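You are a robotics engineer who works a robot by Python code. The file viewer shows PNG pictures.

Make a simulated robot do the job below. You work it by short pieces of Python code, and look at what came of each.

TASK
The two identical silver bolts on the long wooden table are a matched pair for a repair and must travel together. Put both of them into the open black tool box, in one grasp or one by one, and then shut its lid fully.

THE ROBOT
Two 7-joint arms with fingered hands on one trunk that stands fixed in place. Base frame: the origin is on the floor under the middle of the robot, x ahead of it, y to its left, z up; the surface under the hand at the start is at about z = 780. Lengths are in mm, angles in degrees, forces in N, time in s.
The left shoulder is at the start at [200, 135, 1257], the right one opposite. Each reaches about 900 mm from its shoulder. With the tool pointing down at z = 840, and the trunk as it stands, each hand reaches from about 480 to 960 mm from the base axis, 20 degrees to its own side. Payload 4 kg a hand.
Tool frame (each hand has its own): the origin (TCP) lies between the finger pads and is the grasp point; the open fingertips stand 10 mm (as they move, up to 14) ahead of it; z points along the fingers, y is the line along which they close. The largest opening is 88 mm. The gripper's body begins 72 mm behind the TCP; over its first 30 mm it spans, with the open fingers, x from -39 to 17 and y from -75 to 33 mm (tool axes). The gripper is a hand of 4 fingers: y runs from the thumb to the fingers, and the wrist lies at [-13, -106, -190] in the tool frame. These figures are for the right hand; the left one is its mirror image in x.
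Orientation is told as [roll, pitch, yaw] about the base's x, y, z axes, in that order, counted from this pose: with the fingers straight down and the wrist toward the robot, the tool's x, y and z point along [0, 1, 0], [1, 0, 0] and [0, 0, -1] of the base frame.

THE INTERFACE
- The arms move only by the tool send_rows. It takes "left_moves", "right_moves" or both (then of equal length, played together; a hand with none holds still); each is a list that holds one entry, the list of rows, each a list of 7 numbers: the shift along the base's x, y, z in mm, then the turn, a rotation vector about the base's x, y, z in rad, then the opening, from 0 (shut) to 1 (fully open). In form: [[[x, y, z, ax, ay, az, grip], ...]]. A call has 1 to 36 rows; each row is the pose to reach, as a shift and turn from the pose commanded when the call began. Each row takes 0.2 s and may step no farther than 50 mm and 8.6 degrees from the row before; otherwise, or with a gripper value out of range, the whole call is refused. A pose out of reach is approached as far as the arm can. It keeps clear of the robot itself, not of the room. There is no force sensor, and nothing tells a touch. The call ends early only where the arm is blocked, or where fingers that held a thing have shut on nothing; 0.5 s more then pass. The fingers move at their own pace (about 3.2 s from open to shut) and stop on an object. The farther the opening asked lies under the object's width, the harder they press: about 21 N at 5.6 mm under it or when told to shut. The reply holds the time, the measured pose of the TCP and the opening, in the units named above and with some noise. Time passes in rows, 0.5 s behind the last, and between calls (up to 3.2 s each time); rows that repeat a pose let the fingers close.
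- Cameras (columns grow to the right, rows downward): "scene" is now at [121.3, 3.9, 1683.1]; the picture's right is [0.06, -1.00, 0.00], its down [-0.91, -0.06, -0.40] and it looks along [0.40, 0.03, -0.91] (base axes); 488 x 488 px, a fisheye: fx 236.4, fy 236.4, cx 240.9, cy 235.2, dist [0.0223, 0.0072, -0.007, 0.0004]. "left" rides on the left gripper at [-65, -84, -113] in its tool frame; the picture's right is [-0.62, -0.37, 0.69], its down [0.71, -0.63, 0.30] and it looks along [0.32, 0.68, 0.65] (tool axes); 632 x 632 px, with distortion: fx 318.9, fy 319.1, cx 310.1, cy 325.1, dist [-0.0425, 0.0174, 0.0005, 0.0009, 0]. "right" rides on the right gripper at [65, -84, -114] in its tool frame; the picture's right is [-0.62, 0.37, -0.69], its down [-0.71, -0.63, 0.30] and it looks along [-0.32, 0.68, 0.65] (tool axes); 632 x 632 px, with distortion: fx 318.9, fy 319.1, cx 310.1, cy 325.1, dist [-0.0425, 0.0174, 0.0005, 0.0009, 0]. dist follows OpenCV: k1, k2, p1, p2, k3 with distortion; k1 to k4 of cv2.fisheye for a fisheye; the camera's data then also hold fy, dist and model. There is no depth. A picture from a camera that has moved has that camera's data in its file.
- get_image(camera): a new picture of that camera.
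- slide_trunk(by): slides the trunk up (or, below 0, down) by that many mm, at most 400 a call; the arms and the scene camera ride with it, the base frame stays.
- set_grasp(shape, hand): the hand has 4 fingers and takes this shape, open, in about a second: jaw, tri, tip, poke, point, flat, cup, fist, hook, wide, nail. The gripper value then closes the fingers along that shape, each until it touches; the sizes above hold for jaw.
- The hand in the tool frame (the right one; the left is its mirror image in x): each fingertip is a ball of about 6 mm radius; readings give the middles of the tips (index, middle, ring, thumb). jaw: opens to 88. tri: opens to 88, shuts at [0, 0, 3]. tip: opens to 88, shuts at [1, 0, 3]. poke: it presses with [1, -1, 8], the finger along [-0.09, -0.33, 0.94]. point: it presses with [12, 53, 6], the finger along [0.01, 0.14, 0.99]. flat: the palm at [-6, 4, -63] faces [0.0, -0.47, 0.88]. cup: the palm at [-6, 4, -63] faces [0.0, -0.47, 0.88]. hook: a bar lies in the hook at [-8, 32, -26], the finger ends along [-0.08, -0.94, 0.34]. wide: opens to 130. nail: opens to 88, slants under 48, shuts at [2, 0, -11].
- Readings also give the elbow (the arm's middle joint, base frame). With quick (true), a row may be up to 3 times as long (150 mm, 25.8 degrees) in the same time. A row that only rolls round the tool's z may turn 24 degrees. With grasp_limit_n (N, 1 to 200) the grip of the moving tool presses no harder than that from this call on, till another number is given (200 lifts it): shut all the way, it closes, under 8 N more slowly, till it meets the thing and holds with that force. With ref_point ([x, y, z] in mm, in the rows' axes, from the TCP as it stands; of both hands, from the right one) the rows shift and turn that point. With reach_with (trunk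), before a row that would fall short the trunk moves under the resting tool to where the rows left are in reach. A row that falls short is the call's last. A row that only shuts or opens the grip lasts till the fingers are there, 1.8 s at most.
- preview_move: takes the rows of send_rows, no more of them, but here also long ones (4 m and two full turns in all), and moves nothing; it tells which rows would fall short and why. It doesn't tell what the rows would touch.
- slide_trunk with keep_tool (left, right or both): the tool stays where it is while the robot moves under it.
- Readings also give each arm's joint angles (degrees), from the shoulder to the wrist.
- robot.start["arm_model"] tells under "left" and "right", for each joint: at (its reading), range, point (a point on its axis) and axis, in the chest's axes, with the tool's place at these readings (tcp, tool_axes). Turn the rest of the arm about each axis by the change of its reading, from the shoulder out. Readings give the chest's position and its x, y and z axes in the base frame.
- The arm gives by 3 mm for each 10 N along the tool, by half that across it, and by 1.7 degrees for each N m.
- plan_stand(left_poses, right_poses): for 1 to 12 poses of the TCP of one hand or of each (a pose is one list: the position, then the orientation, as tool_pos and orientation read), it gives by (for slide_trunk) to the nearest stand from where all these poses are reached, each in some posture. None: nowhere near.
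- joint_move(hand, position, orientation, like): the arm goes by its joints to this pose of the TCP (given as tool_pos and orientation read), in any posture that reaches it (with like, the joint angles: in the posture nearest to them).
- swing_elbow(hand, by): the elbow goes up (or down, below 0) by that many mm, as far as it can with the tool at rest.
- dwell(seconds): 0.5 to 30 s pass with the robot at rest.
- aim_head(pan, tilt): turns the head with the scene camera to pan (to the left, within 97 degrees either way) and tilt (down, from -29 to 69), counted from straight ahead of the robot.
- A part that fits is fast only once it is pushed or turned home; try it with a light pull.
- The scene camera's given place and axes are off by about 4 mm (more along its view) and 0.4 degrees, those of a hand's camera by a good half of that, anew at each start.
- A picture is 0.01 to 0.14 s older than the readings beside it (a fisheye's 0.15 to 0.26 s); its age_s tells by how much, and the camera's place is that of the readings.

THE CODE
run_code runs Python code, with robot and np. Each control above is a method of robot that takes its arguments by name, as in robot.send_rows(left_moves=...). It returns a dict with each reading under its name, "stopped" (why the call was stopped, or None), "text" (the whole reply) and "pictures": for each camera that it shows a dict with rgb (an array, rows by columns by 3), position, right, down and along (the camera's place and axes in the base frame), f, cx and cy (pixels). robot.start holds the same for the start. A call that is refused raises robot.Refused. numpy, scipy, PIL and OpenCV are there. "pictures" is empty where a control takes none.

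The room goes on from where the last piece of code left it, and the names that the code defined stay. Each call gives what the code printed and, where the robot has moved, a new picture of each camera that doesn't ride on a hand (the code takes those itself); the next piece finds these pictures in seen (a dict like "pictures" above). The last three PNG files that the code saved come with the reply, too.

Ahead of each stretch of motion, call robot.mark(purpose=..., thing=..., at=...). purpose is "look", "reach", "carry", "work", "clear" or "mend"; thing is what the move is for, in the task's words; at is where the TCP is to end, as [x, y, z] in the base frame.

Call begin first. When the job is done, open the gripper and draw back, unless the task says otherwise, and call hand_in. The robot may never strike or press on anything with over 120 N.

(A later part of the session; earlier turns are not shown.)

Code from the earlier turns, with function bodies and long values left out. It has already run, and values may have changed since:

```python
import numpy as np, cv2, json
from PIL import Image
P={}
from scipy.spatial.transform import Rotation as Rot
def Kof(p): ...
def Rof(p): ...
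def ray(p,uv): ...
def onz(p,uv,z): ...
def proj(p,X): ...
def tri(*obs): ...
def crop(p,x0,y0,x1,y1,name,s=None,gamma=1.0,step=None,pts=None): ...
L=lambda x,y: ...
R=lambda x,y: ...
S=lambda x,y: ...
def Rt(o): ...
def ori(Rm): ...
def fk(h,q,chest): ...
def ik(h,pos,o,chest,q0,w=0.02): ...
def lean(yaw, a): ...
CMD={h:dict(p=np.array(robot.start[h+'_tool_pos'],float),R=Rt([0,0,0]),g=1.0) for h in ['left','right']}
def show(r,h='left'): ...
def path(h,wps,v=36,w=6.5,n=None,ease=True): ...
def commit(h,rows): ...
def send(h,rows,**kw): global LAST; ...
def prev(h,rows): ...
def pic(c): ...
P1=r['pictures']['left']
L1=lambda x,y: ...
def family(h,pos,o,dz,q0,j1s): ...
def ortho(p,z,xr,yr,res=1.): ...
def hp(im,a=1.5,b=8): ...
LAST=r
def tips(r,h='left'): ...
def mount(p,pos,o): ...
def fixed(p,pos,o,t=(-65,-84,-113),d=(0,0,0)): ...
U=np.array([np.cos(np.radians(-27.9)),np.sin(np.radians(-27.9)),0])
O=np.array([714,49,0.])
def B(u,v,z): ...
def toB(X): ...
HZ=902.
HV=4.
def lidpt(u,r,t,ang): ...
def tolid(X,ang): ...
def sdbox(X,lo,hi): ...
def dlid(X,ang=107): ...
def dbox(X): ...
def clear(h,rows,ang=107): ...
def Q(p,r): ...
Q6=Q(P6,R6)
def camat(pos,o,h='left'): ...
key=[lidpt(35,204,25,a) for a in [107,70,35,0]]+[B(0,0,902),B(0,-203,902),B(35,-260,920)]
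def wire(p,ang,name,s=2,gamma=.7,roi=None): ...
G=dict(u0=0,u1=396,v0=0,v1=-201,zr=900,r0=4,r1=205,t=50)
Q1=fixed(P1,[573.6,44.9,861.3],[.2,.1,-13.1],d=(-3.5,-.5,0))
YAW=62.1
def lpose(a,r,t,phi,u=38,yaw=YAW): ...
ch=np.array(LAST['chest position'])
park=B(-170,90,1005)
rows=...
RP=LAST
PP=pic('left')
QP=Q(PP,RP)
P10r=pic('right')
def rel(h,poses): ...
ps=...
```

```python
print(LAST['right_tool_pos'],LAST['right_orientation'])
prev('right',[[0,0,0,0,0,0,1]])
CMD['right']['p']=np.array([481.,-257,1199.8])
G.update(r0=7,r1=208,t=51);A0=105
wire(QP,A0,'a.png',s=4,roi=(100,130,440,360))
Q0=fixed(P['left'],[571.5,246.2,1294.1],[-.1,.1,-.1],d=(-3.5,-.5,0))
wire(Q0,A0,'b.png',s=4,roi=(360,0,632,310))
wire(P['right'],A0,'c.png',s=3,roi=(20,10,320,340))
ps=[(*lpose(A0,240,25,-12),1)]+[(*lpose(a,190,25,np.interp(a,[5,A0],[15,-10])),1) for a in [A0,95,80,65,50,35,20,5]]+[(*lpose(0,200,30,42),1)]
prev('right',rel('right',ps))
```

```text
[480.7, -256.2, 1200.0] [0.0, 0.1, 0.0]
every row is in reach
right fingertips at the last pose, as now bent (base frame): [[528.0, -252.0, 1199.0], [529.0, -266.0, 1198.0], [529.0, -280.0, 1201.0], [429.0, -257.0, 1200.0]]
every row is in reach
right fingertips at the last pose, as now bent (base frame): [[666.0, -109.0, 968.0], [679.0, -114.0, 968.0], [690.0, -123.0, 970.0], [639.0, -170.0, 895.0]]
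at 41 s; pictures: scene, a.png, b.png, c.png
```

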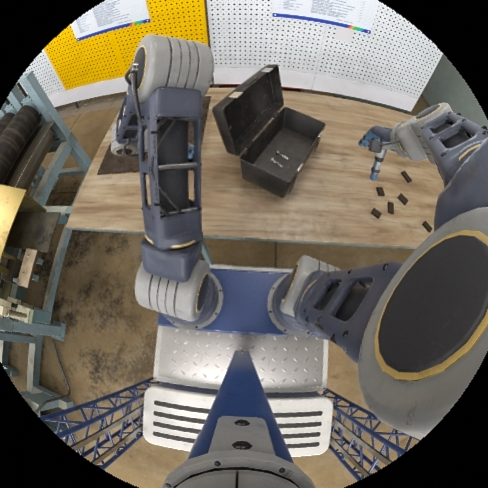

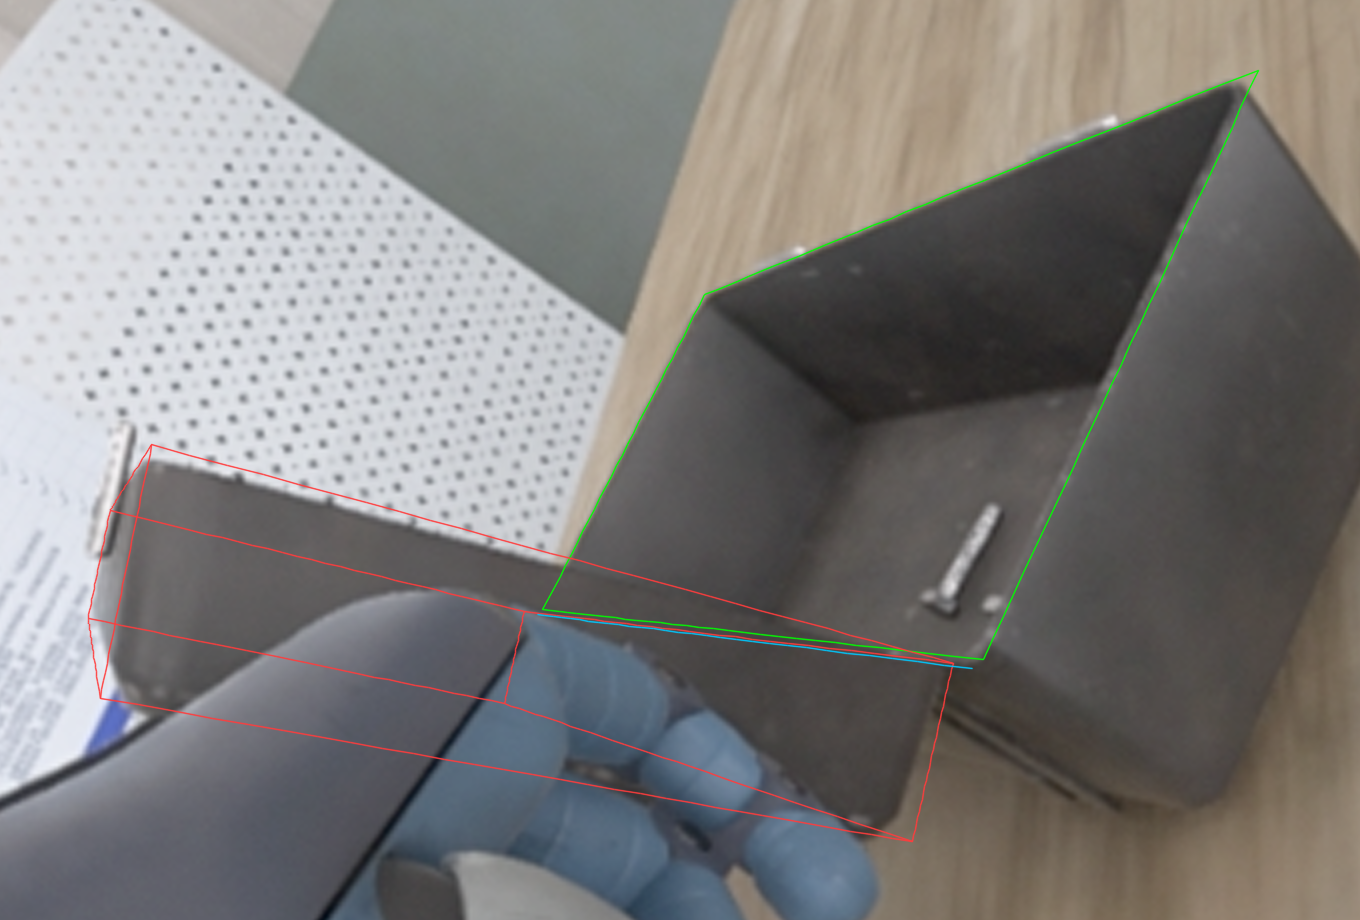

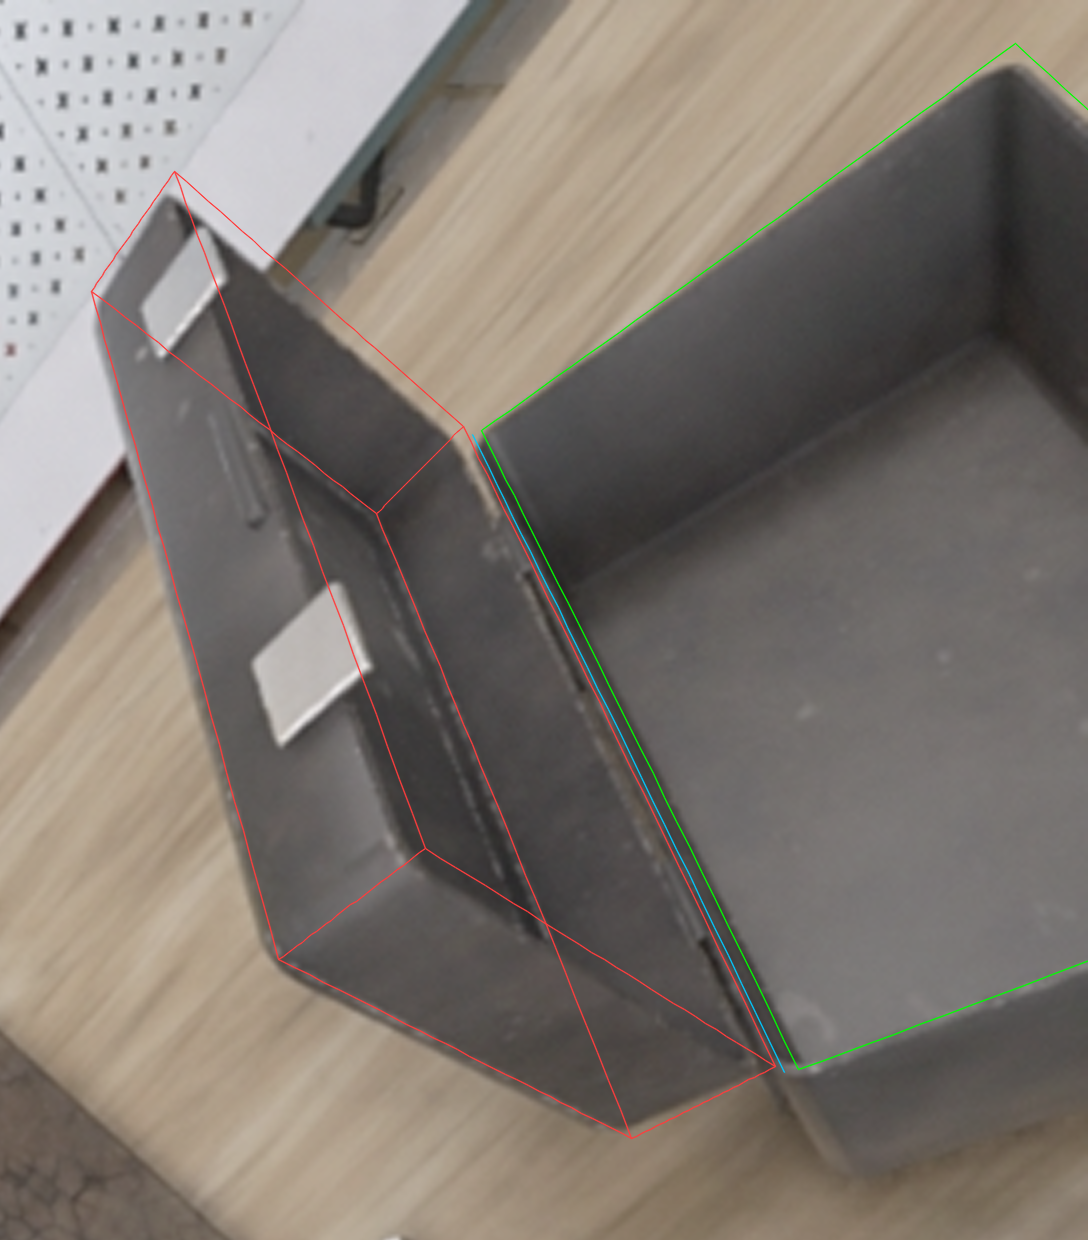

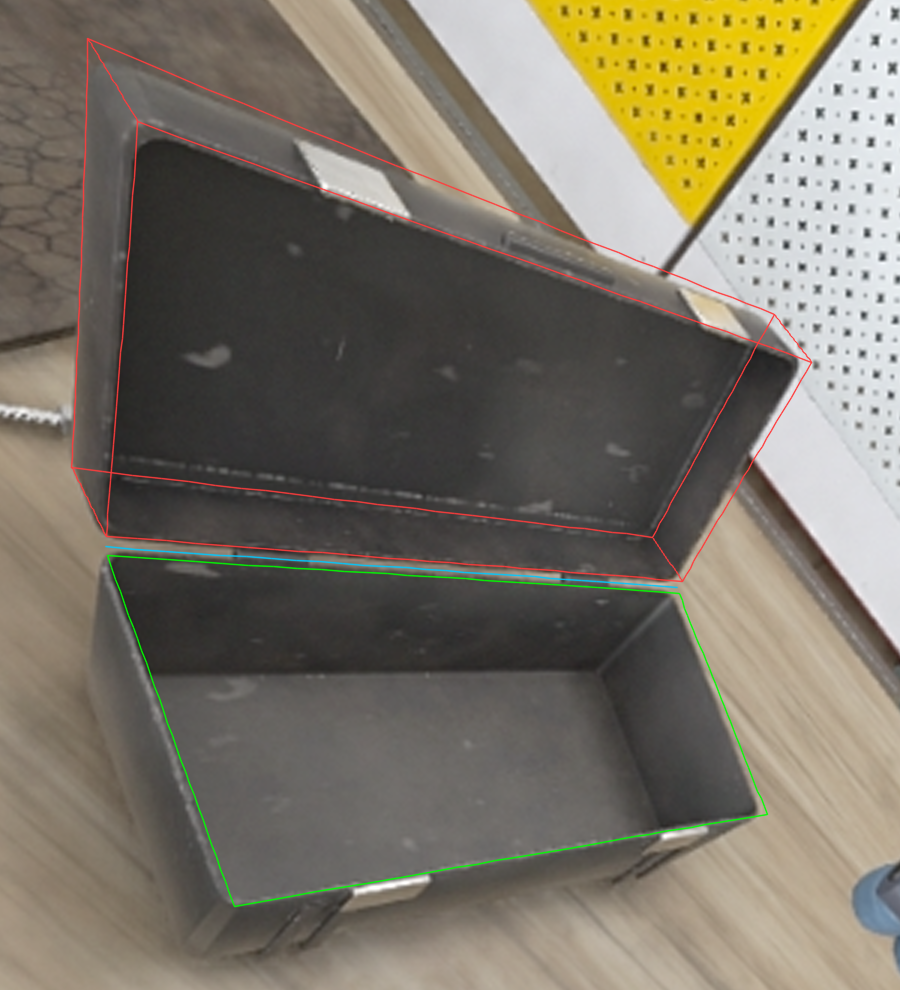

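```python
G.update(r0=6,r1=206,t=50);A0=106
pg,og=lpose(A0,184,25,-8,u=36)
robot.mark(purpose='reach',thing='tool box lid',at=pg.round().tolist())
p1,o1=lpose(A0,226,25,-8,u=36)
rows=path('right',[(B(15,40,1175),[0,5,52],.9),(B(35,88,1145),[0,8,61],.86),(p1,o1,.86)],v=40,w=6.5)
for r_ in rows: print(toB(CMD['right']['p']+r_[:3]))
prev('right',rows)
send('right',rows)
print(tolid(tips(LAST,'right'),A0).round(1))
P11=pic('right');R11=LAST;wire(P11,A0,'r.png')
wire(Q(pic('left'),RP),A0,'l.png',s=4,roi=(0,110,300,360))
```

```text
[ -61.8 -360.9 1199.8]
[ -59.6 -326.5 1199.6]
[ -56. -287. 1199.]
[ -51.6 -248.6 1198.2]
[ -46.3 -211.2 1197. ]
[ -40.3 -174.8 1195.4]
[ -33.4 -139.3 1193.5]
[ -25.9 -104.6 1191.1]
[ -17.7  -70.8 1188.3]
[  -8.9  -37.8 1185. ]
[ 5.0000e-01 -5.5000e+00  1.1813e+03]
[  10.4   26.  1177.1]
[  22.5   59.5 1169.1]
[  34.7   87.3 1147.5]
[  35.9   90.  1124.8]
[  36.    90.3 1112.4]
every row is in reach
right fingertips at the last pose, as now bent (base frame): [[805.0, 157.0, 1104.0], [818.0, 152.0, 1103.0], [830.0, 145.0, 1106.0], [763.0, 69.0, 1119.0]]
t 45.2 stopped None
  tool_pos [787.8, 114.6, 1113.8]
  orientation [0.2, 8.1, 62.2]
  opening 74.3
  fingertips [[5.4, 44.4, 3.1], [-9.3, 44.5, 3.2], [-23.5, 44.0, -0.1], [0.7, -43.5, 2.2]]
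  joint angles [-7.9, 43.1, 17.8, 63.9, 9.3, 53.2, -47.5]
  elbow [464.8, -87.3, 1364.6]
  chest [201.0, -0.4, 1127.4]
  cmd [ 788.1  112.  1112.4] [ 0.   8.  62.1] 0.86
[[ 29.  231.   71.1]
 [ 43.7 230.9  71.2]
 [ 57.9 234.1  70.3]
 [ 33.9 219.8 -16.1]]
at 45 s; pictures: scene, r.png, l.png
```

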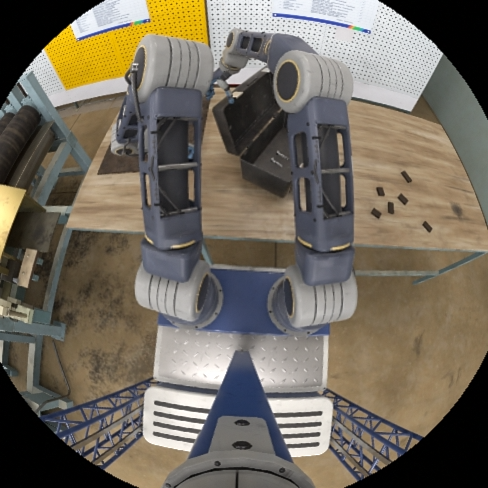

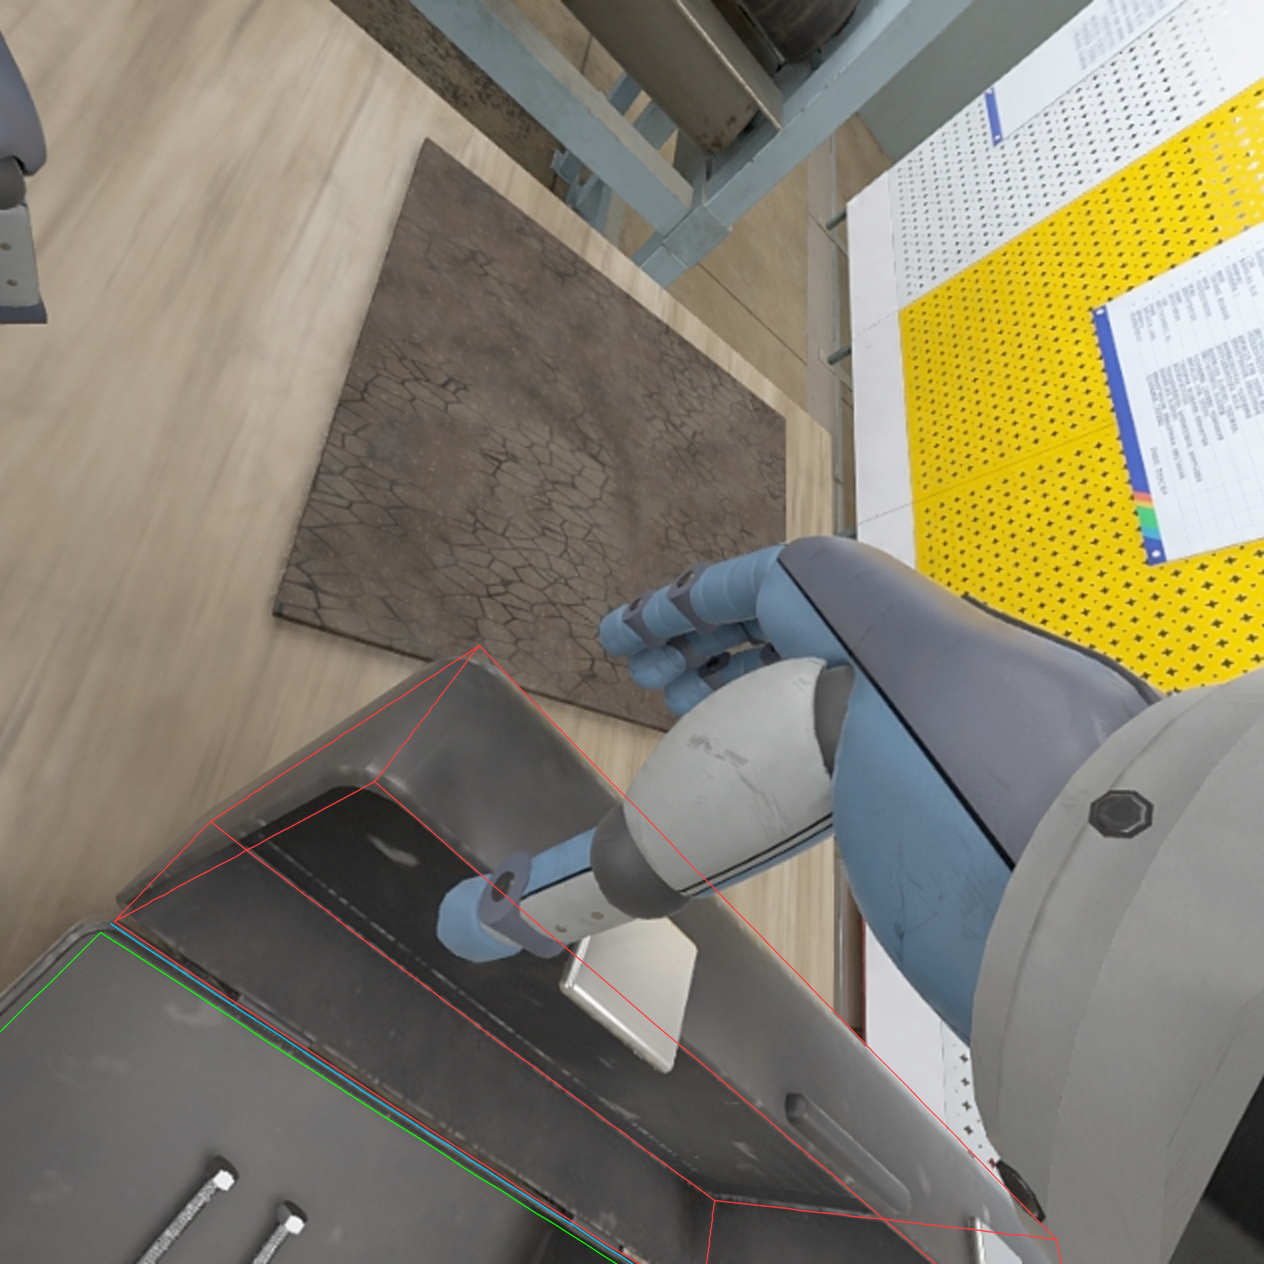

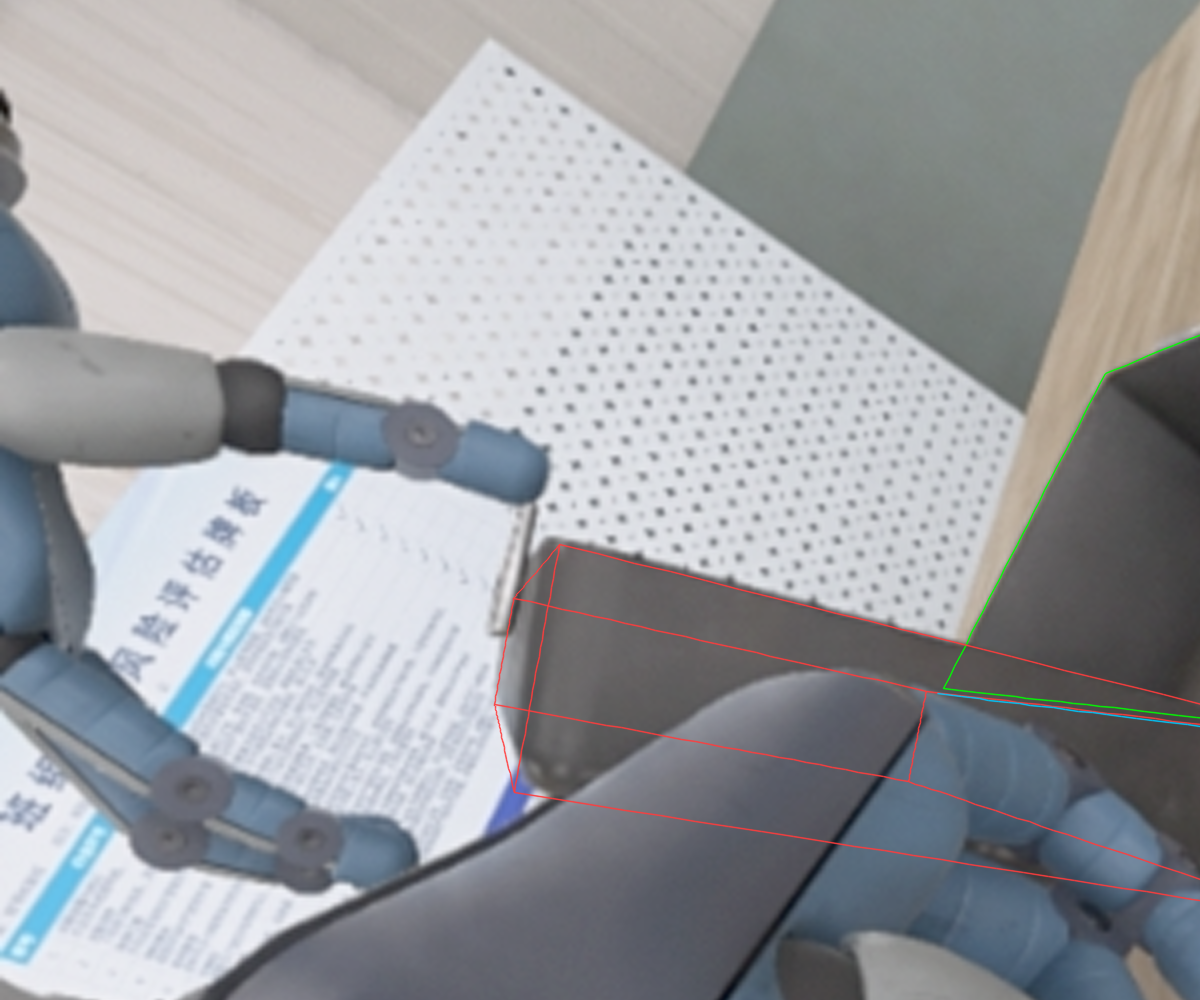

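```python
def onu(p,uv,u):
    o,d=ray(p,uv);return o+d*(u-(o-O)@U)/(d@U)
Rm=Rt(R11['right_orientation']);pos=np.array(R11['right_tool_pos'])
print(((proj(QP,tips(R11,'right'))+.5-[0,110])*4).round())
for n,(x,y),u in [('thumb tip c',(515,468),34),('thumb end',(549,472),34),('thumb pad',(510,502),34),('thumb pad base',(455,482),34),('thumb ip',(421,438),30),('ip inner',(421,477),30),('ip outer',(421,401),30),('thumb mp',(250,407),34),('mp inner',(250,453),34),('thumb back',(500,430),34),
  ('index tip c',(390,845),29),('index pad',(385,817),29),('index dip',(311,835),27),('dip inner',(311,805),27),('index pip',(193,788),27),('pip inner',(205,755),27),('index mcp inner',(90,655),29),('palm',(93,575),35),
  ('rim',(543,538),10),('top',(545,790),10),('front',(523,700),10)]:
    X=onu(QP,(x/4-.5,110+y/4-.5),u);print(n,((X-pos)@Rm).round(1),tolid(X,A0).round(1))
```

```text
[[360. 857.]
 [366. 848.]
 [355. 833.]
 [494. 464.]]
thumb tip c [  0.6 -44.4   6.1] [[ 34.  215.9 -16.5]]
thumb end [  0.6 -46.4  12.4] [[ 34.  209.4 -17.6]]
thumb pad [  0.6 -37.2   7.3] [[ 34.  215.6  -9.1]]
thumb pad base [  0.6 -36.9  -3.4] [[ 34.  226.3 -10.3]]
thumb ip [  4.6 -42.4 -11.4] [[ 30.  233.4 -16.9]]
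ip inner [  4.6 -34.9  -9.1] [[ 30.  232.2  -9.1]]
ip outer [  4.7 -49.5 -13.5] [[ 30.  234.6 -24.2]]
thumb mp [  0.7 -36.  -39.8] [[ 34.  262.5 -14.4]]
mp inner [  0.7 -27.4 -37.4] [[ 34.  261.3  -5.6]]
thumb back [  0.6 -50.8   1.1] [[ 34.  219.9 -23.5]]
index tip c [ 5.4 40.4  7.5] [[ 29.  226.1  67.7]]
index pad [ 5.4 34.9  5. ] [[ 29.  227.9  62. ]]
index dip [ 7.5 42.1 -6.3] [[ 27.  240.   67.5]]
dip inner [ 7.5 36.1 -7.9] [[ 27.  240.8  61.4]]
index pip [  7.5  38.8 -27.2] [[ 27.  260.3  61.4]]
pip inner [  7.6  31.9 -27.1] [[ 27.  259.3  54.6]]
index mcp inner [  5.7  19.5 -48.9] [[ 29.  279.2  39.3]]
palm [ -0.3   5.1 -53.6] [[ 35.  281.8  24.3]]
rim [ 24.5 -30.5  15.2] [[ 10.  208.8  -1.5]]
top [24.4 18.5 30.8] [[ 10.  200.1  49.2]]
front [24.5  2.  21.5] [[ 10.  207.   31.6]]
at 45 s; pictures: none, as the robot has not moved
```

```python
def phi(a): return np.interp(a,[8,A0],[12,-8])
GC=.70
pg,og=lpose(A0,186,23.5,-8,u=37)
robot.mark(purpose='reach',thing='tool box lid',at=pg.round().tolist())
send('right',rel('right',[(*lpose(A0,r_,23.5,-8,u=37),g) for r_,g in [(216,.84),(202,.79),(191,.74),(186,GC)]]),grasp_limit_n=8)
print(tolid(tips(LAST,'right'),A0).round(1))
robot.mark(purpose='work',thing='tool box lid',at=lpose(6,186,23.5,12,u=37)[0].round().tolist())
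send('right',rel('right',[(*lpose(a,186,23.5,phi(a),u=37),GC) for a in [104.5,102,98.5,94,89,84,80]]))
print(tolid(tips(LAST,'right'),80).round(1))
wire(pic('right'),81,'r.png')
wire(Q(pic('left'),RP),81,'l.png',s=3,roi=(40,40,480,360))
```

```text
t 46.5 stopped None
  tool_pos [781.2, 100.8, 1075.6]
  orientation [0.2, 8.0, 62.2]
  opening 60.6
  fingertips [[4.3, 34.9, 3.0], [-8.9, 37.8, 3.3], [-22.9, 37.3, -0.2], [0.0, -37.6, 3.5]]
  joint angles [-5.6, 43.3, 18.8, 71.0, 10.2, 46.7, -50.6]
  elbow [470.8, -95.6, 1365.9]
  chest [201.0, -0.4, 1127.4]
  cmd [ 783.1  100.5 1074.3] [ 0.   8.  62.1] 0.7
[[ 30.8 189.   57.5]
 [ 44.  189.   60.4]
 [ 58.  192.4  59.5]
 [ 35.2 178.4 -14.2]]
t 48.4 stopped None
  tool_pos [741.7, 27.5, 1090.3]
  orientation [-0.2, -12.4, 62.2]
  opening 60.2
  fingertips [[3.9, 34.6, 2.6], [-8.9, 36.5, 2.8], [-22.9, 37.3, -0.2], [0.0, -37.6, 3.5]]
  joint angles [29.1, 37.6, 46.6, 98.6, 31.5, 27.6, -83.3]
  elbow [422.0, -228.9, 1401.2]
  chest [201.0, -0.5, 1127.4]
  cmd [ 744.3   27.1 1089.3] [ -0.  -12.7  62.1] 0.7
[[ 30.6 186.   57.5]
 [ 43.4 185.9  59.4]
 [ 57.4 189.   60.1]
 [ 34.6 182.1 -14.6]]
at 48 s; pictures: scene, r.png, l.png
```

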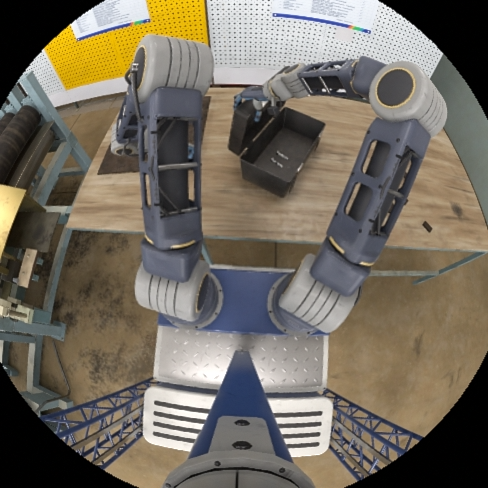

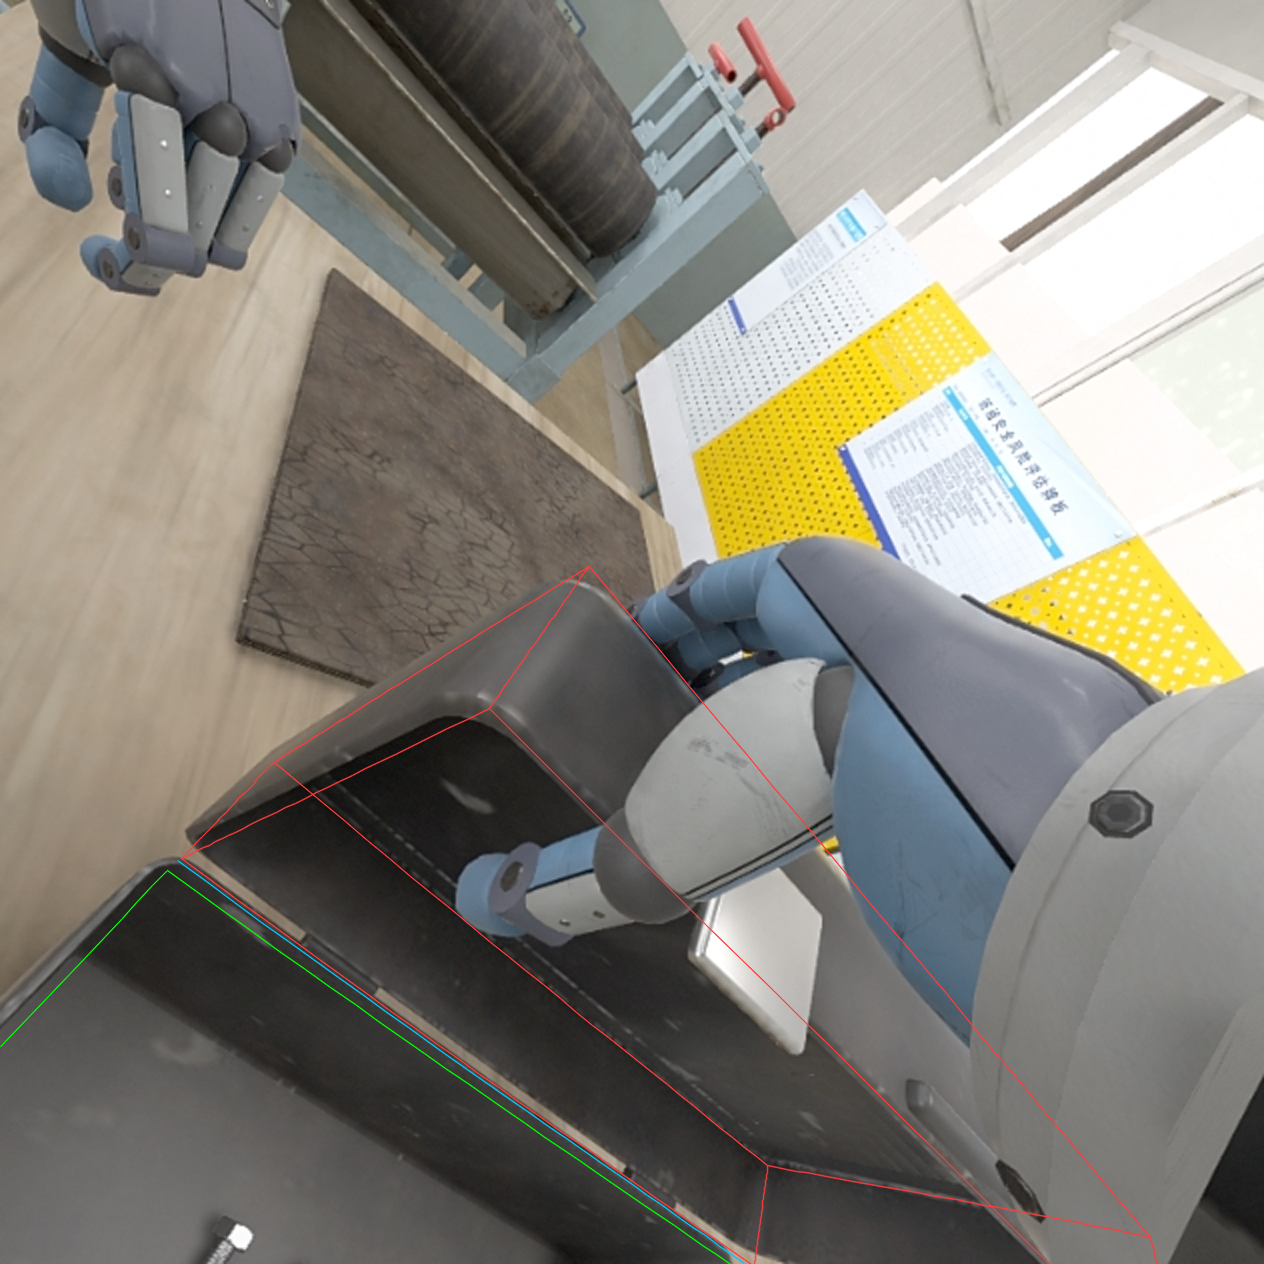

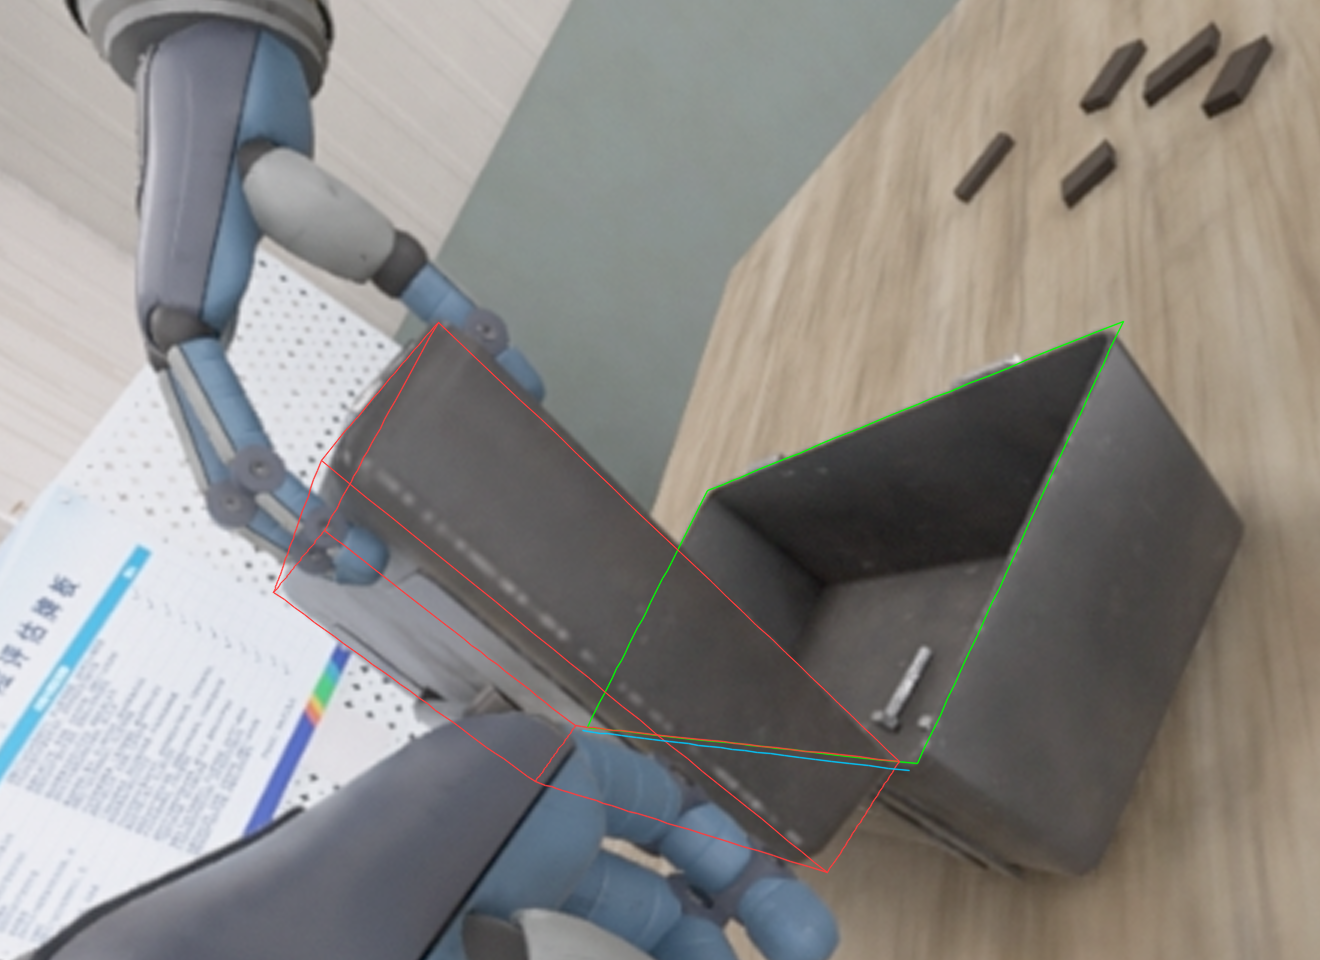

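```python
angs=[77.5,73.5,68.5,63,57,51,45,39,33,27.5,22.5,18,14,11,9,8]
rows=rel('right',[(*lpose(a,np.interp(a,[8,50],[189,186]),23.5,phi(a),u=37),GC) for a in angs])
prev('right',rows)
send('right',rows)
print(tolid(tips(LAST,'right'),8).round(1),toB(tips(LAST,'right')))
P12=pic('right');wire(P12,7,'r.png')
P12l=Q(pic('left'),RP);wire(P12l,7,'l.png',s=5,roi=(220,70,480,340))
```

```text
every row is in reach
right fingertips at the last pose, as now bent (base frame): [[664.0, -111.0, 984.0], [676.0, -118.0, 985.0], [687.0, -126.0, 987.0], [656.0, -136.0, 917.0]]
t 52.0 stopped None
  tool_pos [661.2, -128.4, 951.9]
  orientation [0.0, -69.9, 62.1]
  opening 62.9
  fingertips [[4.5, 36.0, 3.8], [-9.2, 36.8, 3.2], [-22.9, 37.3, -0.2], [0.3, -37.5, 3.0]]
  joint angles [79.1, 105.5, 67.8, 107.2, 26.5, 42.5, -138.4]
  elbow [297.4, -464.3, 1018.3]
  chest [200.8, -0.9, 1127.3]
  cmd [ 662.5 -127.3  951.6] [  0.  -70.   62.1] 0.7
[[ 31.8 179.4  58. ]
 [ 45.5 179.8  58.9]
 [ 59.2 183.   60.1]
 [ 36.  195.6 -13.7]] [[  31.8 -165.5  984.4]
 [  45.5 -165.8  985.4]
 [  59.2 -168.9  987. ]
 [  36.  -191.6  915.7]]
at 52 s; pictures: scene, r.png, l.png
```

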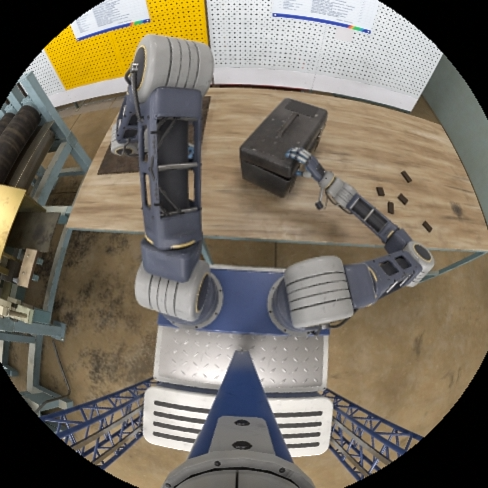

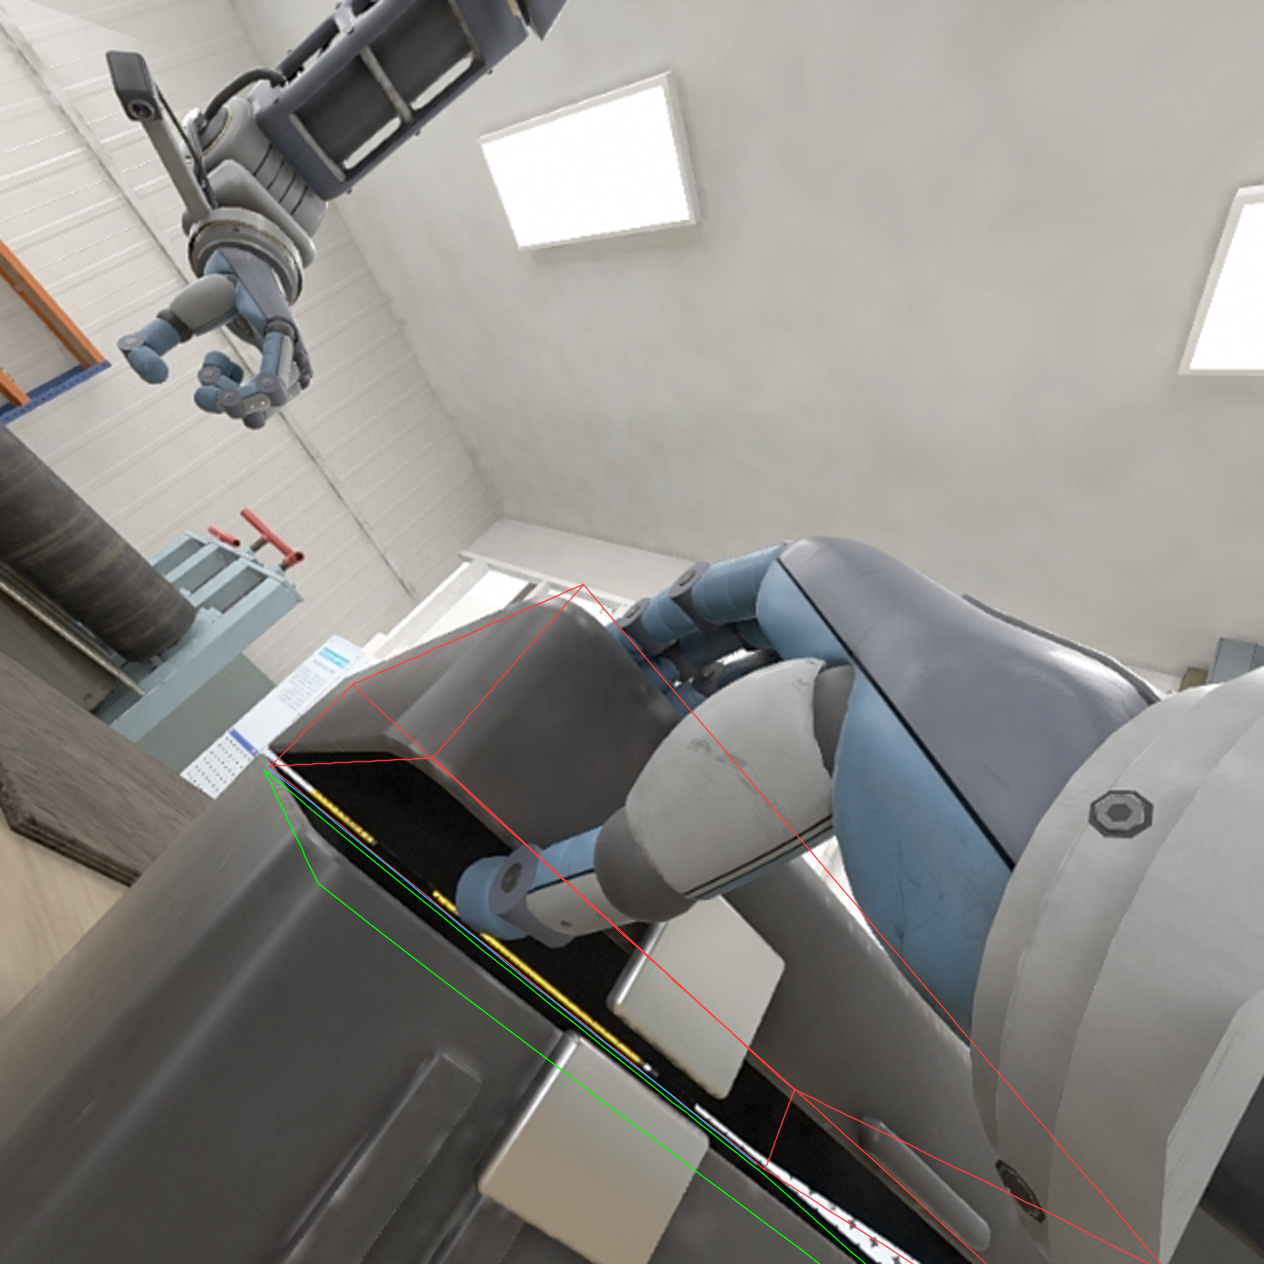

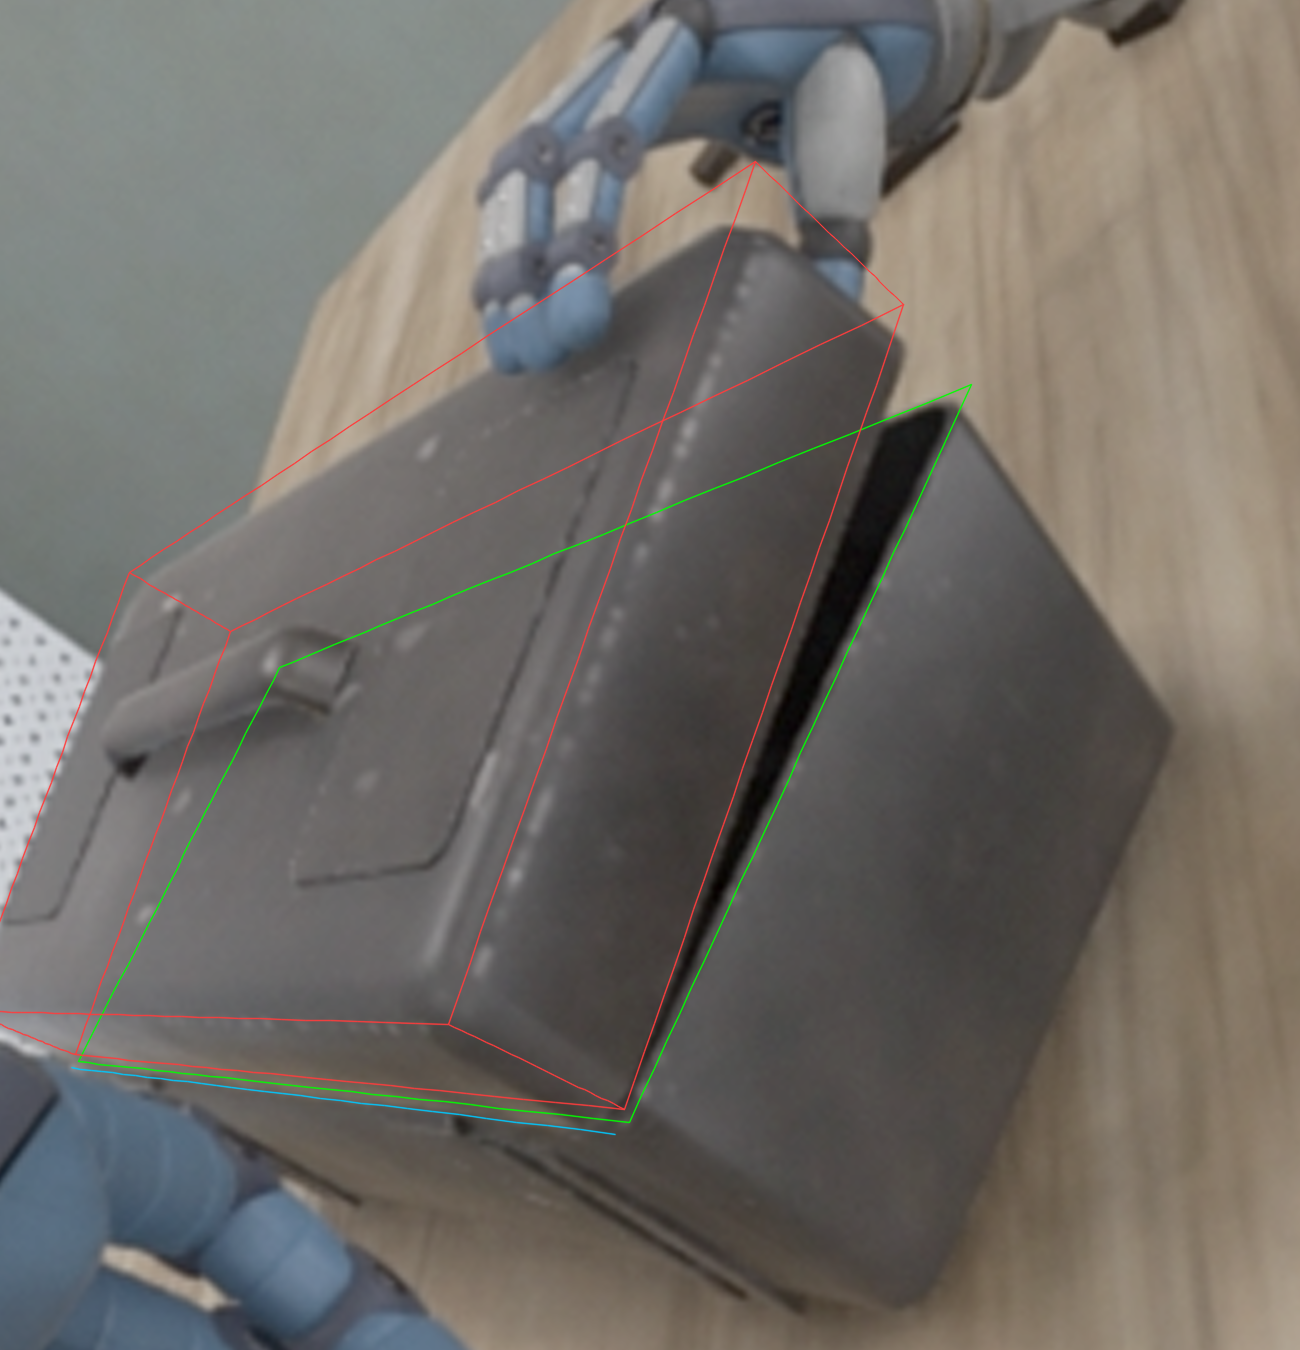

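```python
TH=np.array([.3,-37.5,3.])
def thpose(v,z,psi,u=37):
    o=[0,psi-90,YAW];return B(u,v+1.4,z-.3)-Rt(o)@TH,o
print(thpose(-191.6,915.7,20)[0],CMD['right']['p'])
sched=[(-193,913.7,22),(-196,912.3,25),(-200,911.5,28),(-203.5,910.5,30.5),(-206.5,909.3,32.5),(-209.5,908,34.5),(-213,907,36.5),(-217,906.5,38.5)]
robot.mark(purpose='work',thing='tool box lid',at=thpose(-217,898,40)[0].round().tolist())
rows=rel('right',[(*thpose(*s),GC) for s in sched])
prev('right',rows)
send('right',rows)
print(toB(tips(LAST,'right')))
P13=pic('right');Image.fromarray((255*(P13['rgb']/255.)**.7).astype(np.uint8)).resize((1264,1264),Image.BICUBIC).save('r.png')
P13l=Q(pic('left'),RP);crop(P13l,220,70,480,340,'l.png',s=5,gamma=.7)
```

```text
[ 662.64663008 -127.70244726  951.66453371] [ 662.52338858 -127.29408816  951.5750157 ]
every row is in reach
right fingertips at the last pose, as now bent (base frame): [[662.0, -115.0, 965.0], [674.0, -122.0, 965.0], [686.0, -130.0, 967.0], [644.0, -159.0, 907.0]]
t 54.6 stopped None
  tool_pos [653.4, -141.1, 937.6]
  orientation [0.3, -51.7, 61.7]
  opening 61.1
  fingertips [[5.0, 35.9, 4.1], [-9.1, 36.1, 3.1], [-22.9, 37.3, -0.2], [-0.5, -36.7, 1.5]]
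  joint angles [78.3, 91.6, 65.0, 112.1, 25.5, 32.6, -132.3]
  elbow [306.7, -483.1, 1101.6]
  chest [200.7, -0.9, 1127.3]
  cmd [ 655.9 -140.4  937.4] [ -0.  -51.5  62.1] 0.7
[[  30.6 -170.9  963.2]
 [  44.7 -171.6  964. ]
 [  58.5 -173.5  966.9]
 [  35.7 -217.9  907.9]]
l.png origin 220 70 scale 5
at 55 s; pictures: scene, r.png, l.png
```

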